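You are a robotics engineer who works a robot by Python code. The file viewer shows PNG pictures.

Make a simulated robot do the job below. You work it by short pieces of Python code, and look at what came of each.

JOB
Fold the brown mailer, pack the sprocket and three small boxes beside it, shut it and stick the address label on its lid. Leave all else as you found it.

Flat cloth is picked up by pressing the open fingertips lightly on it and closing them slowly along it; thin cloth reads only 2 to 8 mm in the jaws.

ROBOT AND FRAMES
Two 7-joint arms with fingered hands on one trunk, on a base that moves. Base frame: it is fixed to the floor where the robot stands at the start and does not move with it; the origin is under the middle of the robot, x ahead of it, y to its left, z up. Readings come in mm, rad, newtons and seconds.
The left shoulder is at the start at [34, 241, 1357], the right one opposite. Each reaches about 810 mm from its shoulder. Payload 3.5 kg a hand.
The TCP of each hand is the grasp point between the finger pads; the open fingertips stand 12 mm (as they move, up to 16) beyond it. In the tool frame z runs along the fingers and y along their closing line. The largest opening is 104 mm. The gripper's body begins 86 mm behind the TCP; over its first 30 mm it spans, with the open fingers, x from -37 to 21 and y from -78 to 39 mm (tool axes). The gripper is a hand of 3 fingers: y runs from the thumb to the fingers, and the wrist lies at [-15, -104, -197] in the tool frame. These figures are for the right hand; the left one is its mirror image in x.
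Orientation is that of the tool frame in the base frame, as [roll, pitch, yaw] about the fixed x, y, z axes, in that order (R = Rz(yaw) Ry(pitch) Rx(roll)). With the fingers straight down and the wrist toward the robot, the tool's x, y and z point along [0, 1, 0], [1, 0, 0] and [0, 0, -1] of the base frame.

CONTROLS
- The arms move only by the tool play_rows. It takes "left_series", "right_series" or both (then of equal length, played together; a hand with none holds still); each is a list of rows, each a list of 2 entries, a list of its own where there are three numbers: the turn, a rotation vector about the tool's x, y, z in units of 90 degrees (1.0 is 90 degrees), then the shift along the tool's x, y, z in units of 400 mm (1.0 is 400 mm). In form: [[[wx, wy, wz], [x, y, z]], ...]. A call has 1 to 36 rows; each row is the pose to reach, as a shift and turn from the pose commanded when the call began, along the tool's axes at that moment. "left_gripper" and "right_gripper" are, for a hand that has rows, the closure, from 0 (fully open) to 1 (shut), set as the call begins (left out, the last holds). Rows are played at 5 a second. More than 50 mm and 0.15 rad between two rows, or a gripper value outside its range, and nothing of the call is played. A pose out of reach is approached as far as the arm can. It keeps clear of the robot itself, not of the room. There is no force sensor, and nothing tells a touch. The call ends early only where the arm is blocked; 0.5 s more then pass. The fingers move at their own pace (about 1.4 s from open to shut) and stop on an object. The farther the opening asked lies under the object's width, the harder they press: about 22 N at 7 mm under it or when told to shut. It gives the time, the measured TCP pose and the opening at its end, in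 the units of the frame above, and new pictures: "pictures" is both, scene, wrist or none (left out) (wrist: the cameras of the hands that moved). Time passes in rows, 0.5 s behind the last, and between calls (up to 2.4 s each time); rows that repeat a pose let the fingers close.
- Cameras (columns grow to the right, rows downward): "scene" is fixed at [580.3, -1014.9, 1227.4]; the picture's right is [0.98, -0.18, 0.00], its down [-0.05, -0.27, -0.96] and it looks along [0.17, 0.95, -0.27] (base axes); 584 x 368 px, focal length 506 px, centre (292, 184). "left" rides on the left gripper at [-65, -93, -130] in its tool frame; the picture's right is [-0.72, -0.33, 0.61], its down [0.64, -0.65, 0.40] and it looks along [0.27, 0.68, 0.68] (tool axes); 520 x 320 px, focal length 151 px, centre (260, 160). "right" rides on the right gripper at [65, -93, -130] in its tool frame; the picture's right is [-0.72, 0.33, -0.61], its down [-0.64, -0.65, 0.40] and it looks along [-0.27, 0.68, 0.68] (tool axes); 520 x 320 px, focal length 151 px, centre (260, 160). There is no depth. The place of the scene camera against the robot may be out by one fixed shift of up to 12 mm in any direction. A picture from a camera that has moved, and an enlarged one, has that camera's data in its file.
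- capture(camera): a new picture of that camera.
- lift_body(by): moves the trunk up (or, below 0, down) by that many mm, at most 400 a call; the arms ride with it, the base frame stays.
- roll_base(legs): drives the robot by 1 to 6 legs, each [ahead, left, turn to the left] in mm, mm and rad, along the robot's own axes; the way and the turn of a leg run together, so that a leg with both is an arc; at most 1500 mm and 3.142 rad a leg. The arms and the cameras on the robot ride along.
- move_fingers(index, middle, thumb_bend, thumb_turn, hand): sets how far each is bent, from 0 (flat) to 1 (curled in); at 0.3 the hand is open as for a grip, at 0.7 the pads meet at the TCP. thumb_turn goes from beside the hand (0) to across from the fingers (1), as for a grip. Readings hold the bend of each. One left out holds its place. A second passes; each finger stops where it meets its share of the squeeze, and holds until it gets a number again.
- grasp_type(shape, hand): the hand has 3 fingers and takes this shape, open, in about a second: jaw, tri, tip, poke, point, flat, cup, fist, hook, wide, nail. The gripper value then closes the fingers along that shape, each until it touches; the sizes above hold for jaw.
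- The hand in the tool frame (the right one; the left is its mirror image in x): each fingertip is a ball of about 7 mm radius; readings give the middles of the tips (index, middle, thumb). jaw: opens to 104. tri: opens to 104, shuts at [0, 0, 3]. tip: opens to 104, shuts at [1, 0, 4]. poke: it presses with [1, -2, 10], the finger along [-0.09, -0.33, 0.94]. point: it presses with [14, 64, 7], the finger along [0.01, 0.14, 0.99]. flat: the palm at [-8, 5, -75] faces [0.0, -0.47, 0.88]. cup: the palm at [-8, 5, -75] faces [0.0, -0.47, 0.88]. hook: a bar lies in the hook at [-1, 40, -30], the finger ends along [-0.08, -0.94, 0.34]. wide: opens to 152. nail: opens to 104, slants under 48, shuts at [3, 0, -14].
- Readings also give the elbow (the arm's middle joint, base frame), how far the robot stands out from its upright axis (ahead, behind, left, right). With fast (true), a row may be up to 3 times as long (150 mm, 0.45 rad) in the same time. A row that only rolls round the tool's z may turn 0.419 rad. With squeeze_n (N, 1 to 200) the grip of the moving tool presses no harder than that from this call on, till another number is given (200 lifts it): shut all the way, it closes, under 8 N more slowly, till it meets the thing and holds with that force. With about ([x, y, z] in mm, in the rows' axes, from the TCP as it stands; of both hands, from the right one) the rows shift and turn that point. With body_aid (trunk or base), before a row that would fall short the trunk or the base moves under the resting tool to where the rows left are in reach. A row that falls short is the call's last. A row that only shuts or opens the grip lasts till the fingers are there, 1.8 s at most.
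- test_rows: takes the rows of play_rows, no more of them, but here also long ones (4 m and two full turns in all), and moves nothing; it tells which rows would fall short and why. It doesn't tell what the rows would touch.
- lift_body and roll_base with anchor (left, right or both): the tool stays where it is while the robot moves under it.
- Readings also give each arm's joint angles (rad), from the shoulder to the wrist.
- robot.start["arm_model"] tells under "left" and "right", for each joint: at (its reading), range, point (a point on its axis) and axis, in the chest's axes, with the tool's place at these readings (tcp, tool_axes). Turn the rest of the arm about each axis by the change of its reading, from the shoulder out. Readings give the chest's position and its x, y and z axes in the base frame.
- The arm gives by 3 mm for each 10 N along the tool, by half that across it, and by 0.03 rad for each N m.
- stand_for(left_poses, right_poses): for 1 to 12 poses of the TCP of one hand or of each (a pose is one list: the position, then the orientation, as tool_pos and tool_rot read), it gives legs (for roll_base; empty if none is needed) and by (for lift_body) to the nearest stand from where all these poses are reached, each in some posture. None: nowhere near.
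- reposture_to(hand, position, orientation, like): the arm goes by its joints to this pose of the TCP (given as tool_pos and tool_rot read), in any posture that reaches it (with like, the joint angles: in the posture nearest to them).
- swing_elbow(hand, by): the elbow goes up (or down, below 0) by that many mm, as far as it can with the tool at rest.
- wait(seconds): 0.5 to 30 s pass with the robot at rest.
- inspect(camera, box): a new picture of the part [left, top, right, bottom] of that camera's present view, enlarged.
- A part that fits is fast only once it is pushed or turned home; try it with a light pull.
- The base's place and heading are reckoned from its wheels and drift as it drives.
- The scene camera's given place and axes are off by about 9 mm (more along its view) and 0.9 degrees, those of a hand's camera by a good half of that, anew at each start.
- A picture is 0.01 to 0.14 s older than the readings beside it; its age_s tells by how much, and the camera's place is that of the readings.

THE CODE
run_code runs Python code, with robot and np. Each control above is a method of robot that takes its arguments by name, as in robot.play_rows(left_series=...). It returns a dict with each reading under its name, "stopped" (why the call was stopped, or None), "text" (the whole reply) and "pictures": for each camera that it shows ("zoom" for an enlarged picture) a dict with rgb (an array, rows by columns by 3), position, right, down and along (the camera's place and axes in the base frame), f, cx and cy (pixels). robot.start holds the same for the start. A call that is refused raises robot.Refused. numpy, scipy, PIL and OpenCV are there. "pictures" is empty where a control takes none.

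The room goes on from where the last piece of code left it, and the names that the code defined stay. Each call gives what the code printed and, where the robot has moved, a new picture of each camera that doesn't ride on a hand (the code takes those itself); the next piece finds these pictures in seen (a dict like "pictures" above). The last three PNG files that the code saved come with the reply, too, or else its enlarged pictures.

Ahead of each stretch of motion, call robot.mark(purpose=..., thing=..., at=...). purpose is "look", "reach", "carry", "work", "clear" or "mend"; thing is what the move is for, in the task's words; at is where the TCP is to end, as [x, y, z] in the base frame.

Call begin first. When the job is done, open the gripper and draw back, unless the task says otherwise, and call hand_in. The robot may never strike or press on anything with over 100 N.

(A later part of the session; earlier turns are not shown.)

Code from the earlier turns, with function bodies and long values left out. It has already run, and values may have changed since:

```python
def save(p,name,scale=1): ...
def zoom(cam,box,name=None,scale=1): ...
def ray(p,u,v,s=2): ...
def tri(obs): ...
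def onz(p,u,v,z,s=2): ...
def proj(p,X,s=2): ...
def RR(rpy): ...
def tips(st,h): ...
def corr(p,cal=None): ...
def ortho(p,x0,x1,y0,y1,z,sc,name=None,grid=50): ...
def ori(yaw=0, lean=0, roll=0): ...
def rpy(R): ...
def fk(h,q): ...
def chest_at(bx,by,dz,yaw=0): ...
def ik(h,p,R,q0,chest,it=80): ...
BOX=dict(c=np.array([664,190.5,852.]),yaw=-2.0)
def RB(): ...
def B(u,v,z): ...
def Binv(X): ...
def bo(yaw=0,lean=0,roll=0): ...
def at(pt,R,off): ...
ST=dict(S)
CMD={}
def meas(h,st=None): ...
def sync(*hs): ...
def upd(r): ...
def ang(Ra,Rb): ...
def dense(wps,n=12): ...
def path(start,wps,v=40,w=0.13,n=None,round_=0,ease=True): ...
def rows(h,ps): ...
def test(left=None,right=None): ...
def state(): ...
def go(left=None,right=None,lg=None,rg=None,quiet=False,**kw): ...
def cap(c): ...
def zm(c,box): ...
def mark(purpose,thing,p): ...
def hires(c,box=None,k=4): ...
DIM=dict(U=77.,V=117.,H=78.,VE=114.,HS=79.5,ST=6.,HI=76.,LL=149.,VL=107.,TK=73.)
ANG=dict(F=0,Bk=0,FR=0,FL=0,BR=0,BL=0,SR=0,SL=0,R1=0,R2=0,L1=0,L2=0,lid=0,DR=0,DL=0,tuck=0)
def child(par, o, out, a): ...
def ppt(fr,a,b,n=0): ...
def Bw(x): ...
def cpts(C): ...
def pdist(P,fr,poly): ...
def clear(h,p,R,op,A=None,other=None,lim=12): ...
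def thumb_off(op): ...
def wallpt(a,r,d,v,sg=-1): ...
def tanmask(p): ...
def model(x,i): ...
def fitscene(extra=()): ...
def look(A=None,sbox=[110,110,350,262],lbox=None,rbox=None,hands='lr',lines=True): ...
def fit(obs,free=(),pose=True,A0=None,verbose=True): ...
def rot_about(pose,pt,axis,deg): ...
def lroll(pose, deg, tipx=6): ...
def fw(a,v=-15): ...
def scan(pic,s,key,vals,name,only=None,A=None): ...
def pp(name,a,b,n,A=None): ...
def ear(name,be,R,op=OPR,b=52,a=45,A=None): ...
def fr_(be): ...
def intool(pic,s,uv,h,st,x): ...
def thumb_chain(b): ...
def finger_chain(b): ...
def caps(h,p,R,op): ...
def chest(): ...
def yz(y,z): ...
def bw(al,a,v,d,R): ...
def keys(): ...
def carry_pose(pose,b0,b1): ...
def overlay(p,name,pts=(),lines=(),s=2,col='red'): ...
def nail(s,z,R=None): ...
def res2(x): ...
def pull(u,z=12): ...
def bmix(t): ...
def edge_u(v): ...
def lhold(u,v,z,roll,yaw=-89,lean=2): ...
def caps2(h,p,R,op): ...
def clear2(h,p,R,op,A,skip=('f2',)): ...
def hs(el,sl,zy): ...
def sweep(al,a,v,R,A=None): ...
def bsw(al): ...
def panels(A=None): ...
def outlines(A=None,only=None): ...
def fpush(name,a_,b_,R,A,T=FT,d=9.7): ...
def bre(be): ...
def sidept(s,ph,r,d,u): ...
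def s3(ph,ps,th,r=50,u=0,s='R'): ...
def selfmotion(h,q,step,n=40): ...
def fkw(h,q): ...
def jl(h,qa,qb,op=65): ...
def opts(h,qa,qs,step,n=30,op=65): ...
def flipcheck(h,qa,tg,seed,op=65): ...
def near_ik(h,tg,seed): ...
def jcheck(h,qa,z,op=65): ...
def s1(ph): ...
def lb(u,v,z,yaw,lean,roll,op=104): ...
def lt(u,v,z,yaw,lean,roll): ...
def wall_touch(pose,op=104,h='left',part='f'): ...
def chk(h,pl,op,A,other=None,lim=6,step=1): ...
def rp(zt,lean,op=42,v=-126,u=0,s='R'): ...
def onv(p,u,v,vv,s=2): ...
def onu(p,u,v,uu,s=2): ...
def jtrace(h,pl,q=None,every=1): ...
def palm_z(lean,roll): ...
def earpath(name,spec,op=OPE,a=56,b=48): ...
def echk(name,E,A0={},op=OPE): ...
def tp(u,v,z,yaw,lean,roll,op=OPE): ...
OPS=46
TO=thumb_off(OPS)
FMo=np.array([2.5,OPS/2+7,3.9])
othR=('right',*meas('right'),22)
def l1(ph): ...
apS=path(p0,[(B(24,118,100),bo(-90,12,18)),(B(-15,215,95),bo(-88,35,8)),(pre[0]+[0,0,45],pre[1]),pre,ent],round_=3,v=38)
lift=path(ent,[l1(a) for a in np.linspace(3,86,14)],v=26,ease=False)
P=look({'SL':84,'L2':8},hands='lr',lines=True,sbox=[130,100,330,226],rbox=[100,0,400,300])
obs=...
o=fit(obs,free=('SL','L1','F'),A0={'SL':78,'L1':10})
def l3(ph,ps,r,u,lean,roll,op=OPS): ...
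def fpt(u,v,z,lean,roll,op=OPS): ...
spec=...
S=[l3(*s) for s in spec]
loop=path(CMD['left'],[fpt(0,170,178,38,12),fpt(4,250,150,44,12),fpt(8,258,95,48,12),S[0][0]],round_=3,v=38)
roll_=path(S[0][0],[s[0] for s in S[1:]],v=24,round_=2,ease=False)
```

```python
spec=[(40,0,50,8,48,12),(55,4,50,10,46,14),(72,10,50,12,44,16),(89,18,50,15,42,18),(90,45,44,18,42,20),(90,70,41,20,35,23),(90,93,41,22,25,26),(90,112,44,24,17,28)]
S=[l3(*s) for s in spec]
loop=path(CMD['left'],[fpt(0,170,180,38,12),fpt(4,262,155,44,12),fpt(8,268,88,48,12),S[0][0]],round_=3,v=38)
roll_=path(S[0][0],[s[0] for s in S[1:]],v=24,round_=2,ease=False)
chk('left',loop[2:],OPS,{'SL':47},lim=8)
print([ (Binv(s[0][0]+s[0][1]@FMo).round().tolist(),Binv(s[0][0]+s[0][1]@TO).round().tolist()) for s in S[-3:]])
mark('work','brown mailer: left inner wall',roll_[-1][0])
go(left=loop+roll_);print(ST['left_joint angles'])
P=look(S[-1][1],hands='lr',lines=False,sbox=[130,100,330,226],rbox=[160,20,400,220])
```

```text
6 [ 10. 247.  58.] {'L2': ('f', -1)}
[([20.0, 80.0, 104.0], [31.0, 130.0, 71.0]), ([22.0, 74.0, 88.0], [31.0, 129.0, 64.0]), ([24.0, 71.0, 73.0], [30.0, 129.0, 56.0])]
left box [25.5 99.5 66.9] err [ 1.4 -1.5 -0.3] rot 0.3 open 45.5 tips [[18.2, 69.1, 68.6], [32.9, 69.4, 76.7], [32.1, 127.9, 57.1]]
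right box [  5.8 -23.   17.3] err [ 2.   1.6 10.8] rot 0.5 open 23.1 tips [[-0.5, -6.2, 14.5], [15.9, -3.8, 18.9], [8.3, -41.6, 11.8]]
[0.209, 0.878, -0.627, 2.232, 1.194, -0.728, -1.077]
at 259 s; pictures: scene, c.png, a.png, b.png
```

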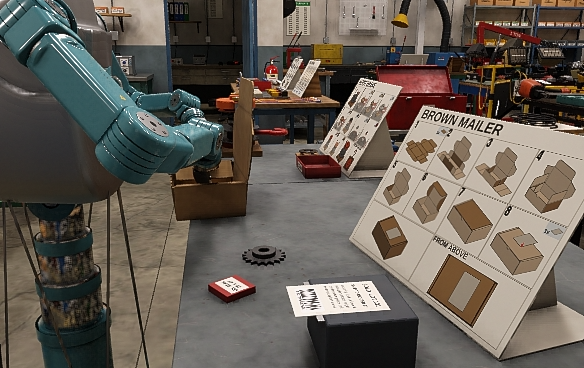

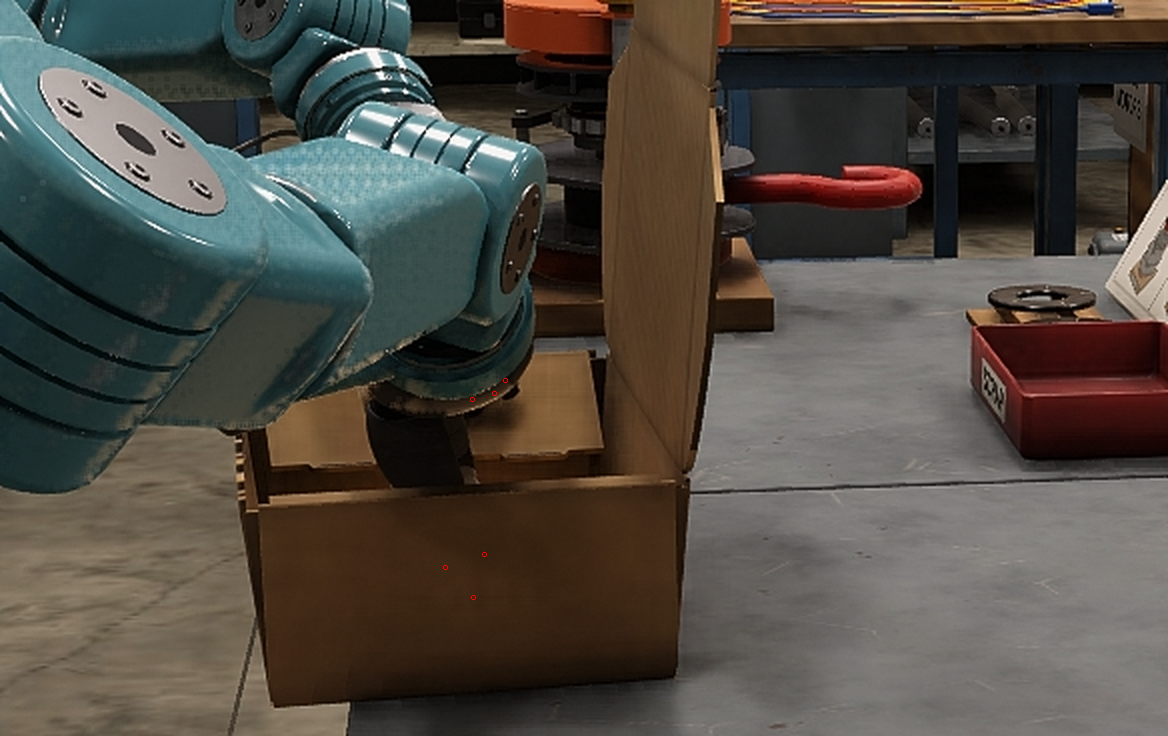

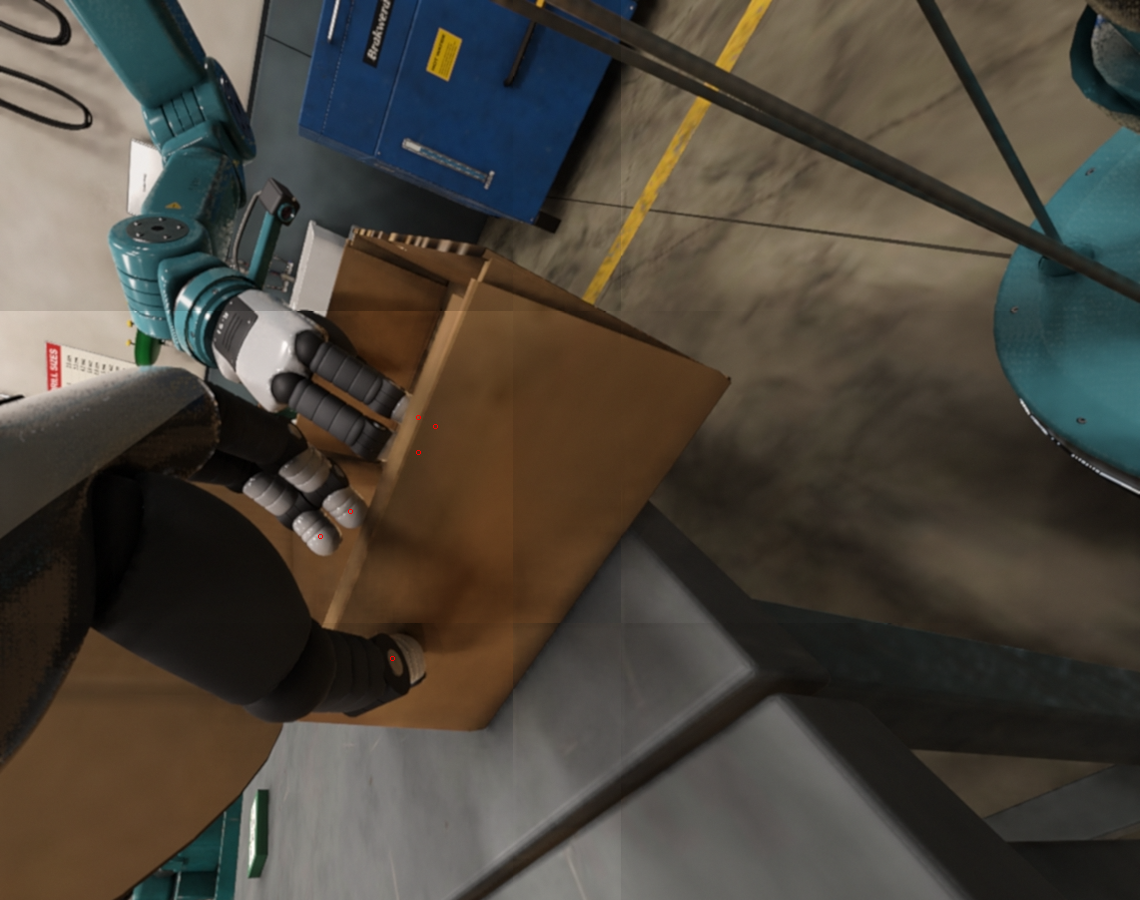

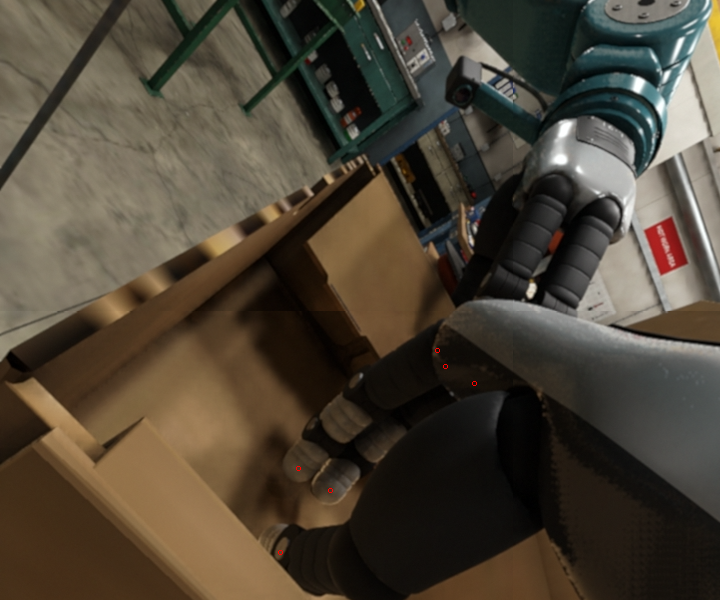

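```python
R_=bo(-90,10,30)
a1=at(B(33,128,38),bo(-90,10,30),thumb_off(34));a2=at(B(33,127.5,22),R_,thumb_off(27));a3=(B(30,114,23),R_)
print(Binv(a1[0]),Binv(a2[0]))
pl=path(CMD['left'],[a1,a2],n=4,ease=False)
chk('left',pl+[a3],27,{'SL':90,'L1':60,'L2':100},other=othR,lim=-2)
mark('work','brown mailer: lock the left wall',a3[0])
go(left=pl,lg=1-27/104)
go(left=path(a2,[a3],n=2)+[a3],lg=1)
z2=zm('scene',[160,150,255,210]);save(z2,'b.png',2.5)
C=corr(cap('right'));u_=proj(C,B(-41,111,0),1);print(u_)
z3=zm('right',[u_[0]-25,u_[1]-25,u_[0]+25,u_[1]+15]);save(z3,'c.png',2.5)
P=hires('left',[170,50,400,260],3);save(P,'a.png',1.5)
```

```text
[ 29.1 104.5  44.7] [ 29.5 107.4  28.1]
0 [ 26. 102.  59.] {'BL': ('t2', -3), 'SL': ('t2', -6)}
1 [ 28. 103.  51.] {'SL': ('t2', -4)}
2 [ 29. 105.  42.] {'SL': ('t2', -2)}
3 [ 29. 107.  28.] {'L2': ('f', -6)}
4 [ 30. 114.  23.] {'L1': ('palm', -5), 'L2': ('f', -7)}
left box [ 30.2 106.8  28.3] err [ 0.7 -0.6  0.2] rot 0.5 open 32.9 tips [[25.6, 82.1, 25.3], [39.4, 87.3, 33.8], [32.7, 125.1, 23.7]]
right box [  6.1 -23.3  17. ] err [ 2.3  1.4 10.5] rot 0.6 open 23.8 tips [[-0.2, -6.4, 14.2], [16.1, -4.0, 18.6], [8.6, -41.9, 11.5]]
left box [ 30.7 110.9  26.8] err [ 0.9 -3.1  3.8] rot 0.6 open 24.0 tips [[25.8, 90.3, 24.6], [40.9, 92.5, 31.7], [33.3, 124.1, 22.7]]
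right box [  4.7 -23.5  16.5] err [ 0.9  1.1 10. ] rot 0.6 open 23.3 tips [[-1.6, -6.6, 13.7], [14.7, -4.3, 18.1], [7.2, -40.8, 11.0]]
[256.9 122.1]
at 262 s; pictures: scene, b.png, c.png, a.png
```

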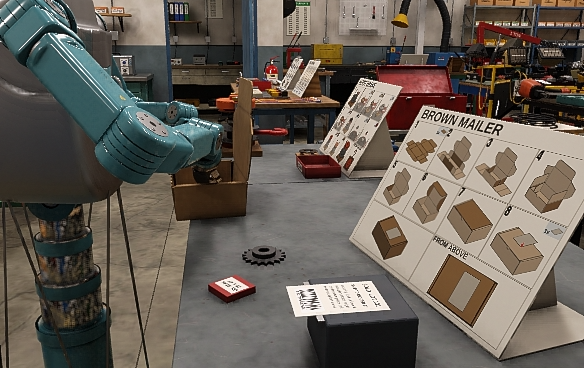

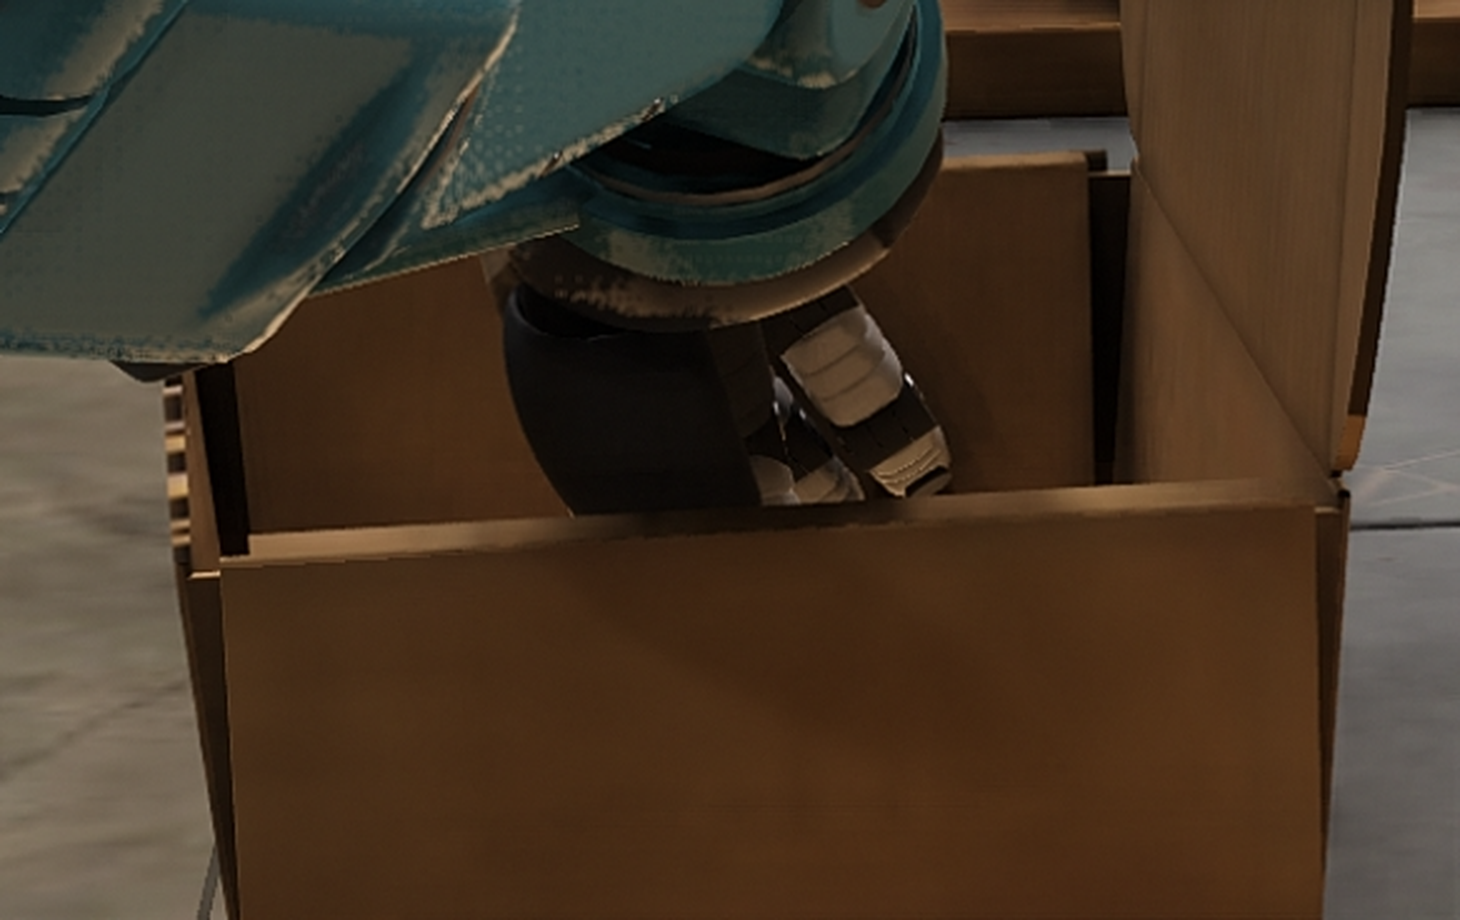

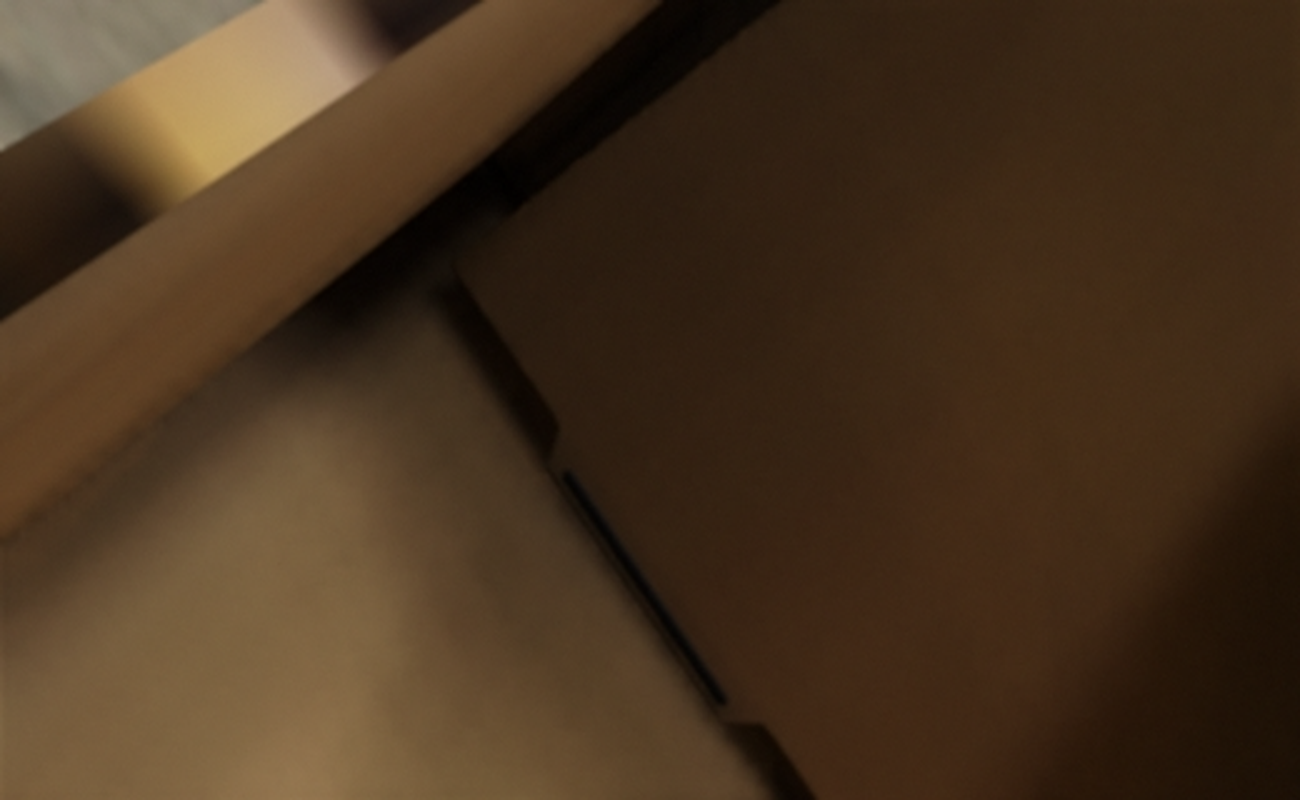

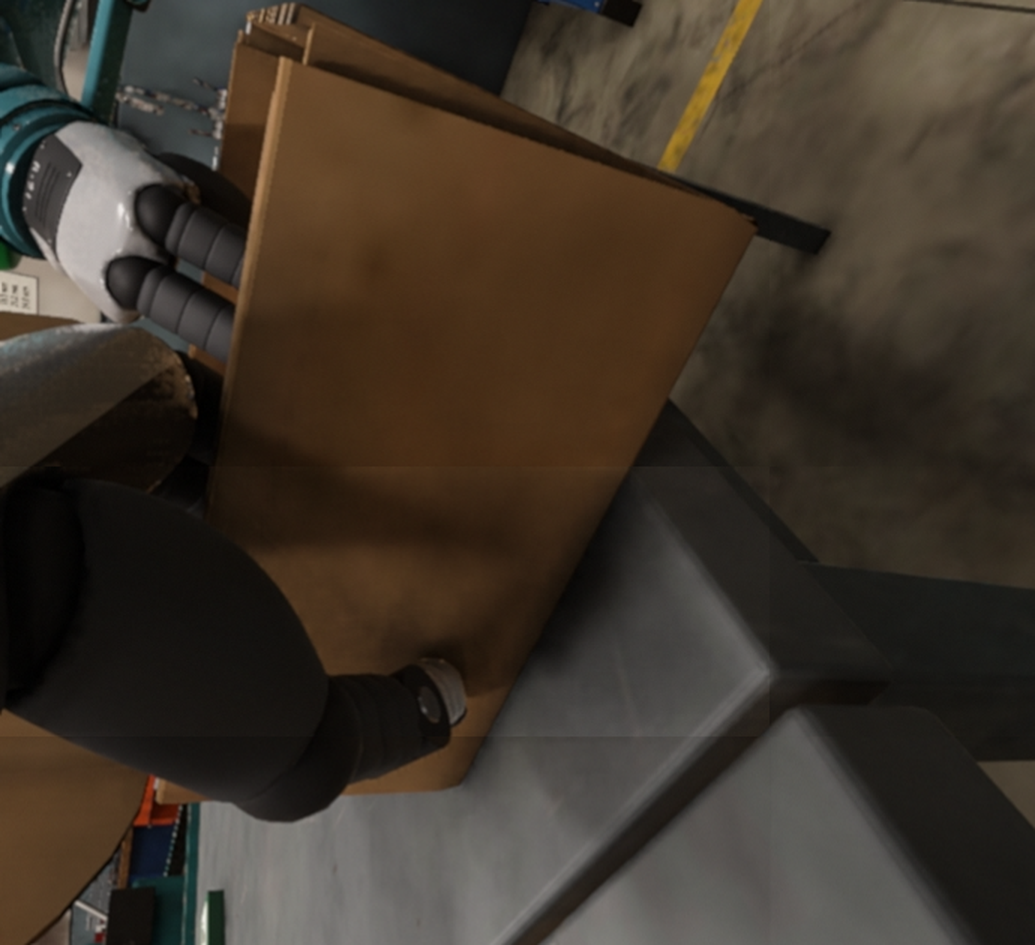

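```python
a4=(B(30,114,31),R_)
mark('work','brown mailer: lock the left wall',a4[0])
go(left=path(a3,[a4],n=2)+[a4])
z3=zm('right',[u_[0]-25,u_[1]-25,u_[0]+25,u_[1]+15]);save(z3,'c.png',2.5)
```

```text
left box [ 31.1 112.9  28.3] err [ 1.2 -1.1 -2.7] rot 0.2 open 20.8 tips [[25.9, 94.6, 24.8], [39.2, 96.9, 33.3], [33.1, 124.5, 25.3]]
right box [  4.7 -23.1  17.4] err [ 0.9  1.5 10.9] rot 0.5 open 22.2 tips [[-1.6, -6.2, 14.6], [14.8, -3.9, 19.0], [7.2, -40.4, 11.9]]
at 263 s; pictures: scene, c.png
```

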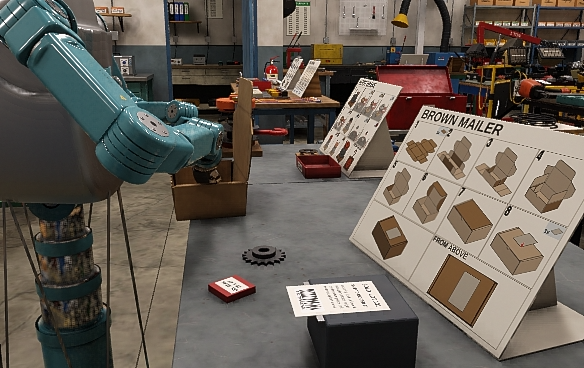

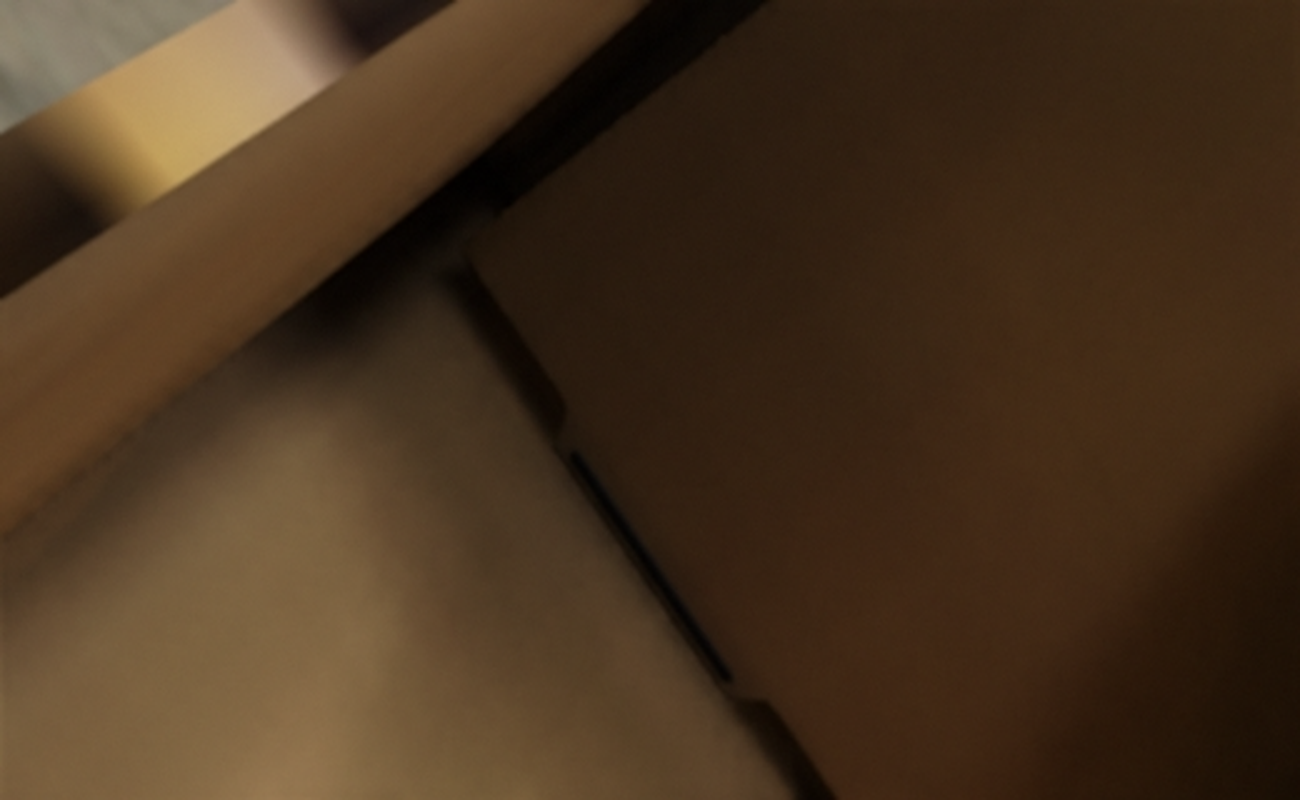

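```python
Z=corr(z3);print(Binv(onz(Z,557,447,852.5,2.5)).round(1),Binv(onz(Z,735,700,852.5,2.5)).round(1))
a5=(B(30,118.5,31),bo(-90,17,25))
mark('work','brown mailer: lock the left wall',a5[0])
go(left=path(a4,[a5],n=2)+[a5])
z3=zm('right',[u_[0]-25,u_[1]-25,u_[0]+25,u_[1]+15]);save(z3,'c.png',2.5)
```

```text
[-50.7  99.5   0. ] [-23.9 100.4   0. ]
left box [ 31.8 117.5  27.5] err [ 1.9 -1.  -3.5] rot 0.8 open 12.1 tips [[25.5, 106.1, 25.7], [41.3, 107.0, 32.2], [33.8, 125.8, 25.0]]
right box [  4.7 -22.3  14.4] err [0.9 2.3 7.9] rot 0.4 open 23.1 tips [[-1.6, -5.4, 11.6], [14.8, -3.1, 16.0], [7.3, -39.5, 8.8]]
at 264 s; pictures: scene, c.png
```

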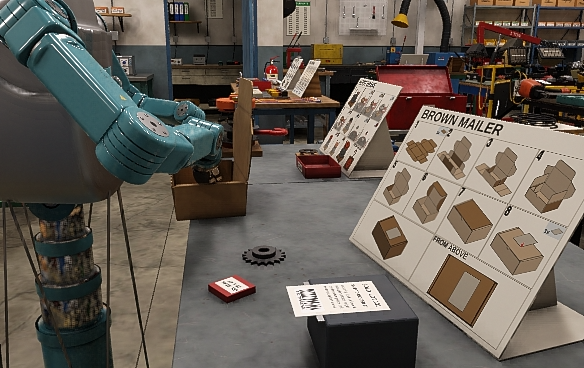

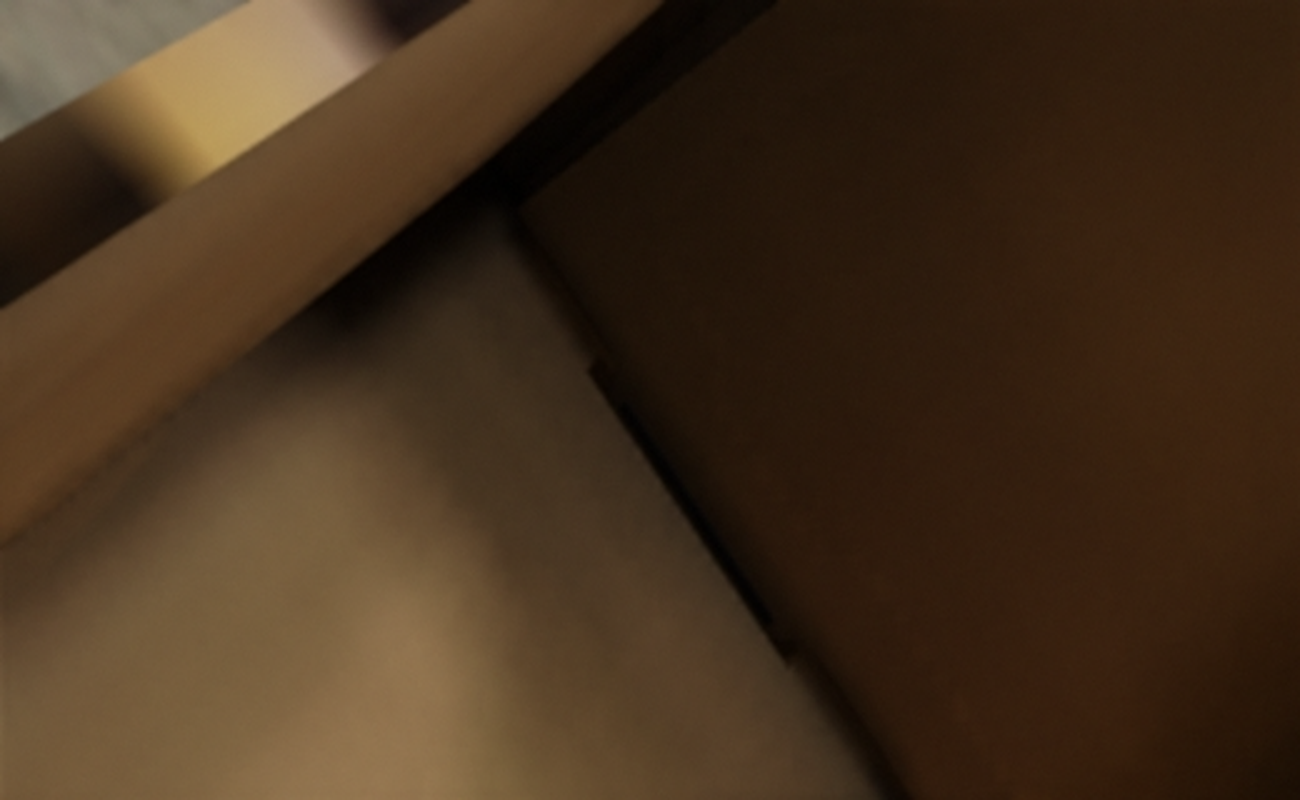

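```python
ANG.update(SL=90,L1=88,L2=92,F=85,Bk=85,FL=90,BL=90)
p0=CMD['right'];q0=np.array(ST['right_joint angles'])
SP=np.array([689,-148,868.])
for P1pos,yw,ln,rl in[((600,20,1000),75,28,-15),((600,20,1000),70,32,-10),((600,0,1000),65,30,-8),((610,0,1000),60,32,-5),((610,0,1000),70,30,-20)]:
    P1=(np.array(P1pos,float),ori(yw,ln,rl))
    pr=path(p0,[(B(0,-30,112),bo(92,12,-14)),P1],round_=4)
    qa=jtrace('right',pr)[-1];print(P1pos,yw,ln,rl,qa.round(2).tolist())
for yw in(45,60,80):
    pB=(SP+[0,0,110],ori(yw,0,-12));print(yw,near_ik('right',pB,[0.3,0.9,-0.6,2.0,1.0,-0.9,-0.5]).round(2))
```

```text
(600, 20, 1000) 75 28 -15 [0.48, 1.49, -0.9, 2.33, -0.85, 0.3, 1.61]
(600, 20, 1000) 70 32 -10 [0.12, 1.48, -0.57, 2.32, -0.64, 0.28, 1.47]
(600, 0, 1000) 65 30 -8 [0.43, 1.59, -0.93, 2.34, -0.34, 0.19, 1.24]
(610, 0, 1000) 60 32 -5 [-0.36, 1.58, -0.17, 2.33, 0.04, 0.15, 0.94]
(610, 0, 1000) 70 30 -20 [0.2, 1.57, -0.7, 2.33, -0.29, 0.19, 0.97]
45 [ 0.1  1.3 -0.2  2.1  1.2 -0.9 -0.3]
60 [ 0.2  1.3 -0.2  2.   1.5 -1.  -0.7]
80 [ 0.4  1.2 -0.2  1.8  1.7 -1.2 -1.2]
at 264 s; pictures: none, as the robot has not moved
```

```python
P1=(np.array([610,0,1000.]),ori(60,32,-5))
pr=path(p0,[(B(0,-28,116),bo(92,12,-14)),P1],round_=4)
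chk('right',pr[1:],22,{},lim=6)
l0=CMD['left'];l1_=(l0[0]+[0,0,-4.5]+RB()@[1,-1,0],l0[1]);l2_=(l1_[0]+[60,0,0],l0[1])
pl=[l1_]*3+path(l1_,[l2_],v=14)
print(len(pr),len(pl));test(left=pl,right=pr)
mark('carry','brown mailer back onto the table',l2_[0])
go(left=pl,right=pr);print(ST['right_joint angles'])
BOX['c']=BOX['c']+[60,0,0]
P=look(hands='lr',lines=True,sbox=[150,100,350,226],rbox=[60,0,420,300])
```

```text
9 9
every row is in reach
left fingertips at the last pose, as now bent (base frame): [[673.0, 312.0, 877.0], [689.0, 314.0, 883.0], [680.0, 332.0, 875.0]]
right fingertips at the last pose, as now bent (base frame): [[613.0, 18.0, 1005.0], [628.0, 10.0, 1007.0], [604.0, -12.0, 988.0]]
left box [ 93.6 114.8  26.7] err [2.6 0.1 0.2] rot 0.2 open 10.9 tips [[87.2, 103.5, 25.0], [103.0, 104.4, 31.5], [94.3, 121.6, 24.2]]
right box [   9.9 -207.2  147.7] err [ 1.1 -0.9  0.2] rot 0.2 open 23.8 tips [[13.5, -189.9, 152.0], [28.2, -198.1, 155.1], [3.2, -220.3, 134.9]]
[0.218, 1.571, -0.735, 2.332, -0.063, 0.141, 1.038]
at 268 s; pictures: scene, c.png, a.png, b.png
```

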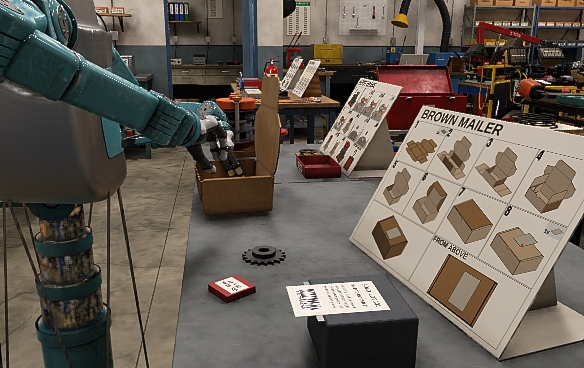

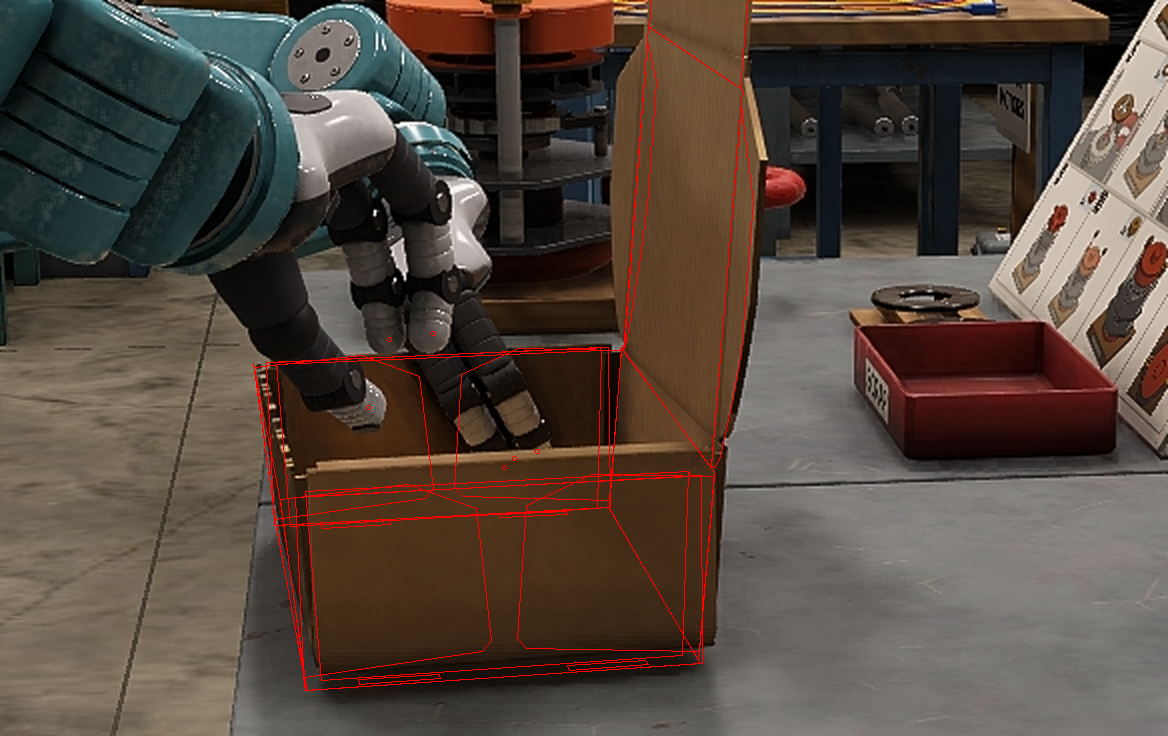

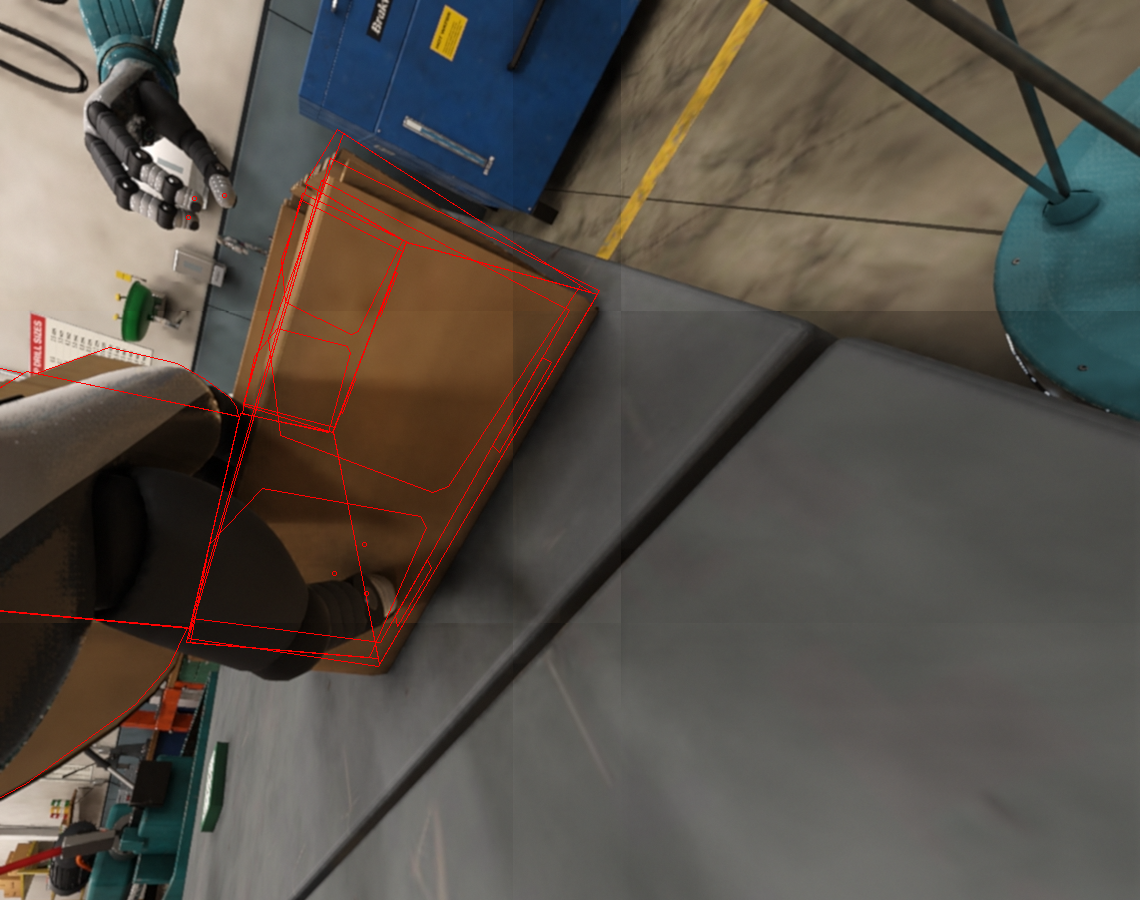

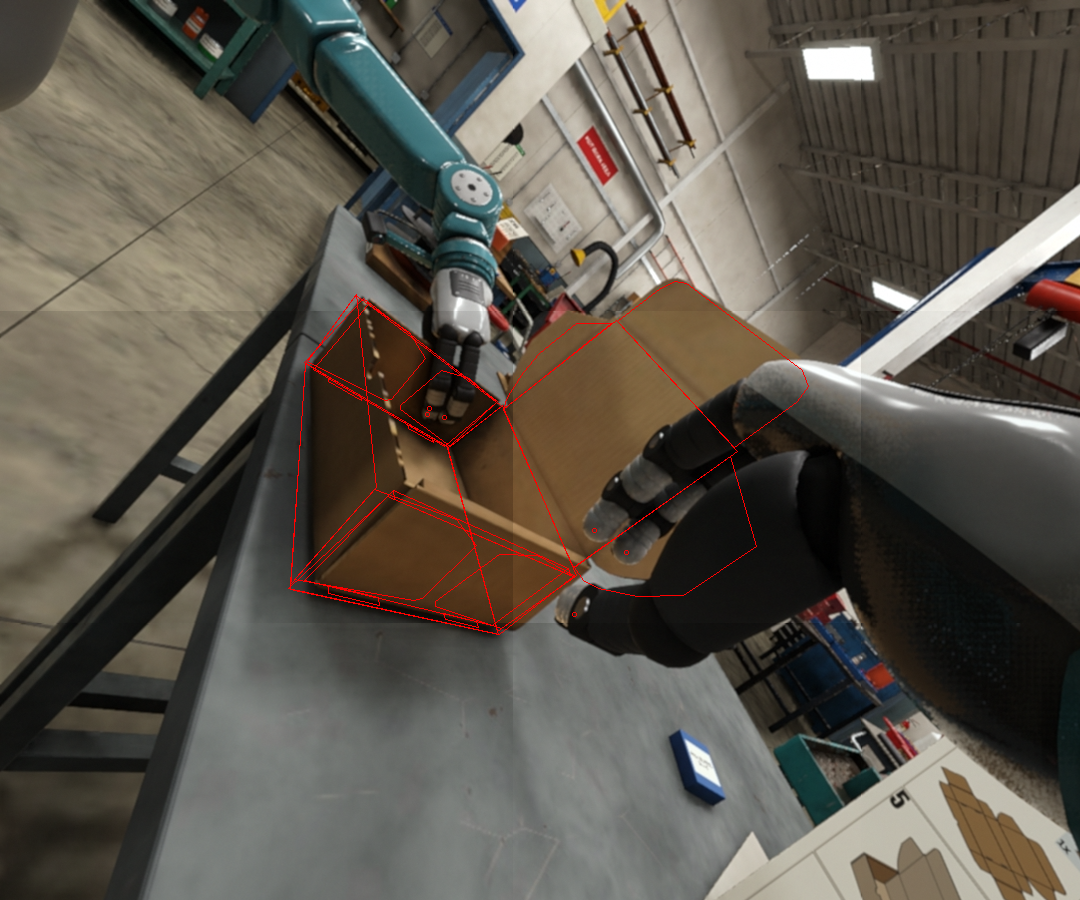

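```python
l0=CMD['left']
LP=(np.array([590,400,1030.]),ori(-72,12,12))
pl=path(l0,[(l0[0]+[-4,-1,45],bo(-90,12,23)),(l0[0]+[-14,4,88],bo(-86,12,20)),LP],round_=4)
chk('left',pl,36,{},lim=4);test(left=pl)
mark('clear','brown mailer',LP[0])
go(left=[l0]+pl,lg=1-36/104);print(ST['left_joint angles'])
P=look(hands='lr',lines=True,sbox=[150,100,350,226],rbox=[60,0,420,320])
```

```text
every row is in reach
left fingertips at the last pose, as now bent (base frame): [[589.0, 387.0, 1028.0], [605.0, 393.0, 1030.0], [589.0, 407.0, 1026.0]]
left box [-49.4 195.2 175.8] err [ 4.1 -1.5 -1.7] rot 0.1 open 37.0 tips [[-48.0, 169.6, 175.2], [-32.5, 174.2, 179.7], [-53.8, 219.0, 167.7]]
right box [ -50.6 -203.7  147. ] err [ 0.5 -0.1 -0.5] rot 0.2 open 23.8 tips [[-47.0, -186.4, 151.3], [-32.3, -194.6, 154.4], [-57.3, -216.8, 134.2]]
[0.246, 1.375, -0.335, 2.466, 1.482, -0.75, -0.496]
at 271 s; pictures: scene, c.png, a.png, b.png
```

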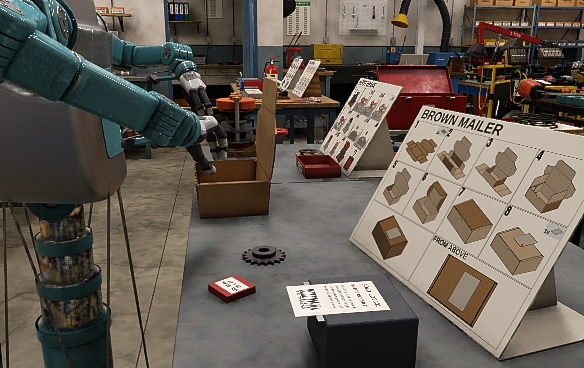

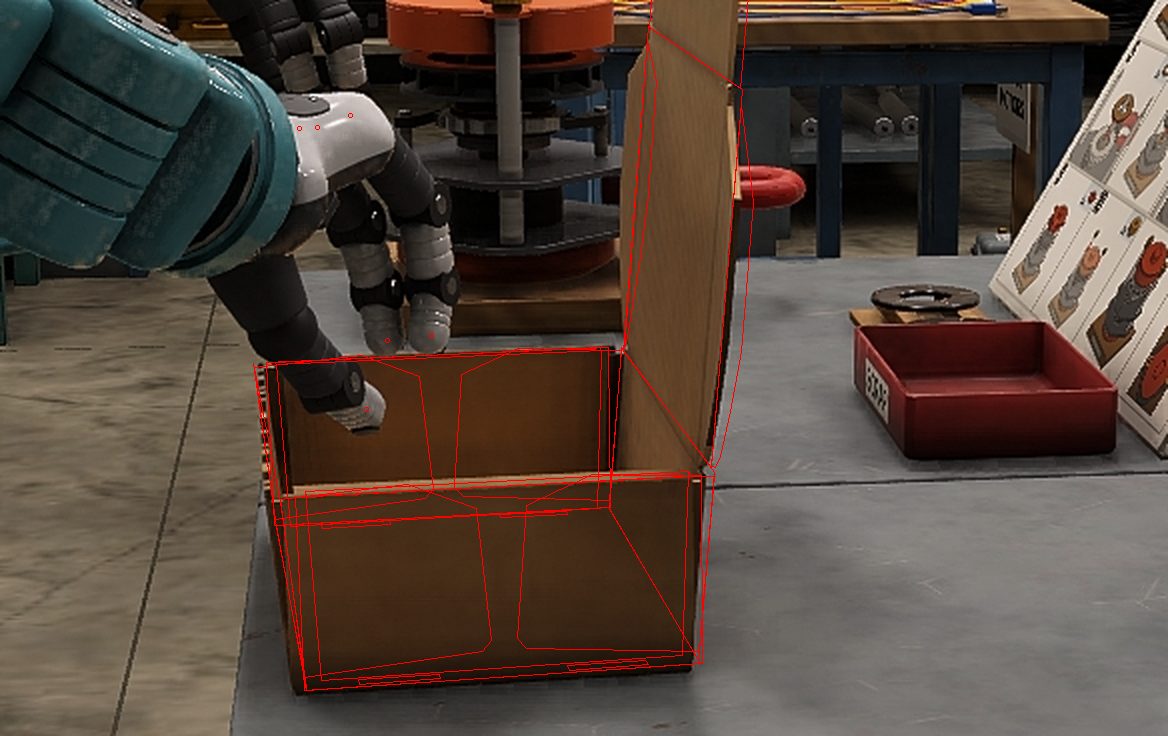

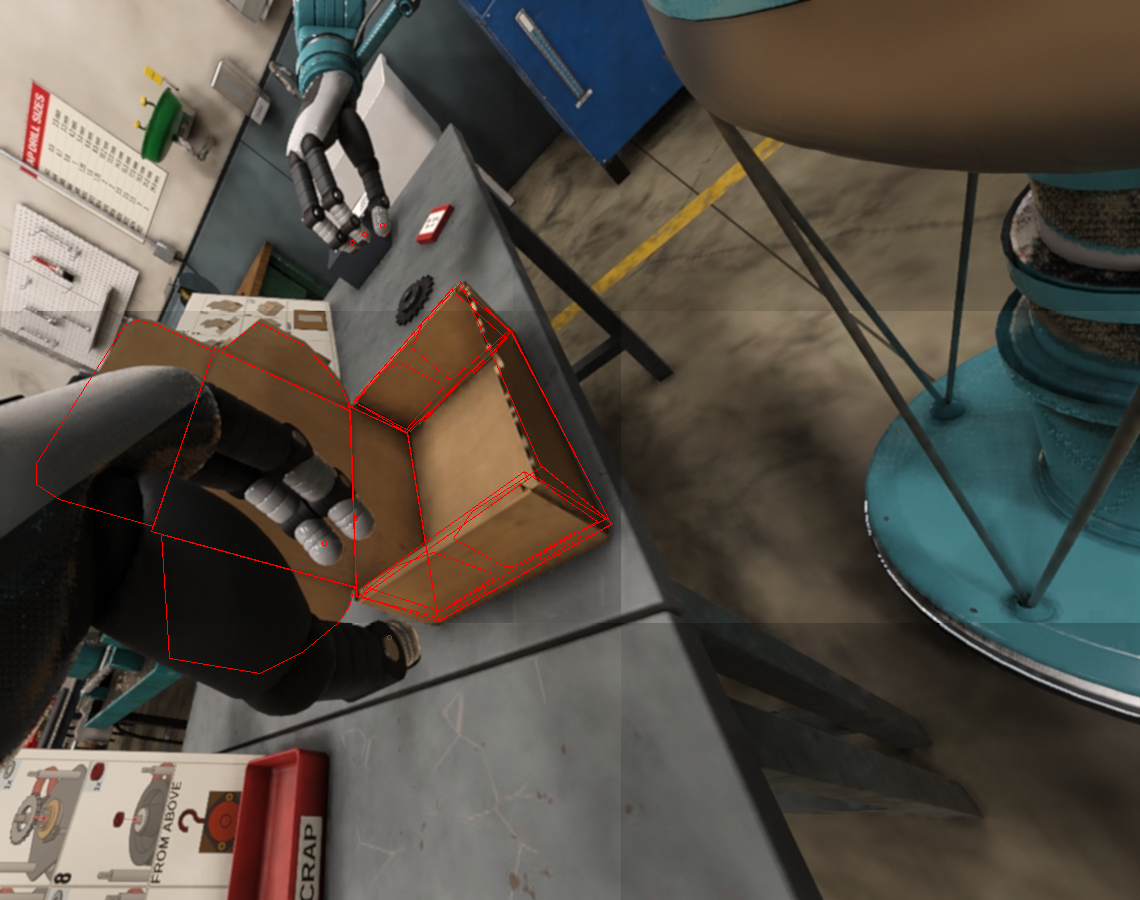

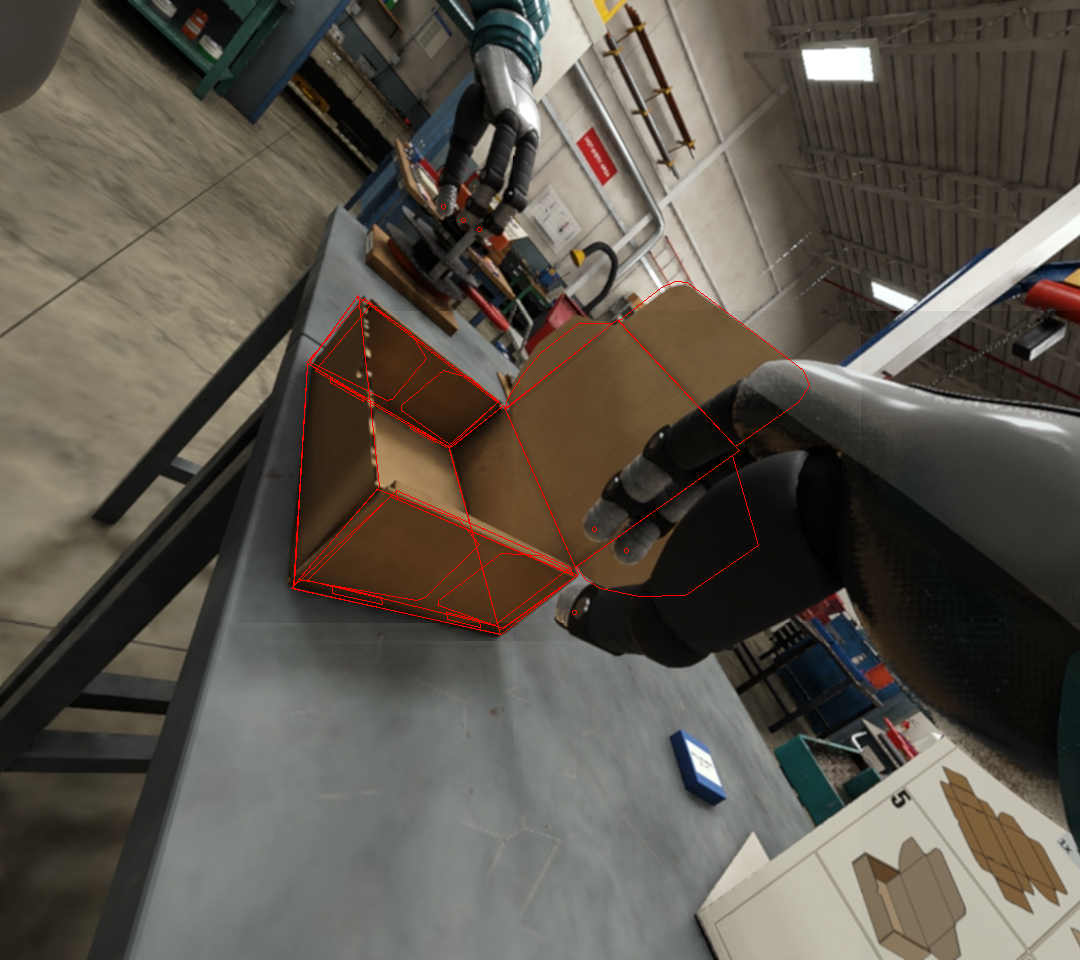

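```python
obs=[(P['s'],2,'SR',0,-78,-2,(296,695)),(P['s'],2,'SR',0,78,-2,(692,671)),(P['s'],2,'SR',77,-78,-2,(282,499)),(P['s'],2,'SR',77,78,-2,(692,478)),(P['s'],2,'SL',77,-78,-2,(615,346)),
(P['r'],1,'SR',0,-78,-2,(293,586)),(P['r'],1,'SR',0,78,-2,(500,635)),(P['r'],1,'base',-77,117,-2,(309,363)),
(P['l'],1,'SL',0,78,-2,(609,531)),(P['l'],1,'SL',0,-78,-2,(440,622)),(P['l'],1,'base',77,-110,0,(408,431))]
o=fit(obs)
zs=zm('scene',[195,235,305,305]);save(zs,'a.png',2)
zl=zm('left',[258,58,310,114]);save(zl,'b.png',2.5)
C=corr(cap('right'));u_=proj(C,B(0,111,0),1)
z3=zm('right',[u_[0]-32,u_[1]-22,u_[0]+32,u_[1]+22]);save(z3,'c.png',2.5)
```

```text
box [651.5 206.  852.5] 1.25 {} res [-0.1 -1.7  1.7 -1.9  2.  -0.4  1.2  0.1 -1.2  0.4 -4.8  0.5 -0.2  2.2 -0.7  2.5  2.4  0.1 -3.6  1.3  1.8  2.5]
at 271 s; pictures: a.png, b.png, c.png
```

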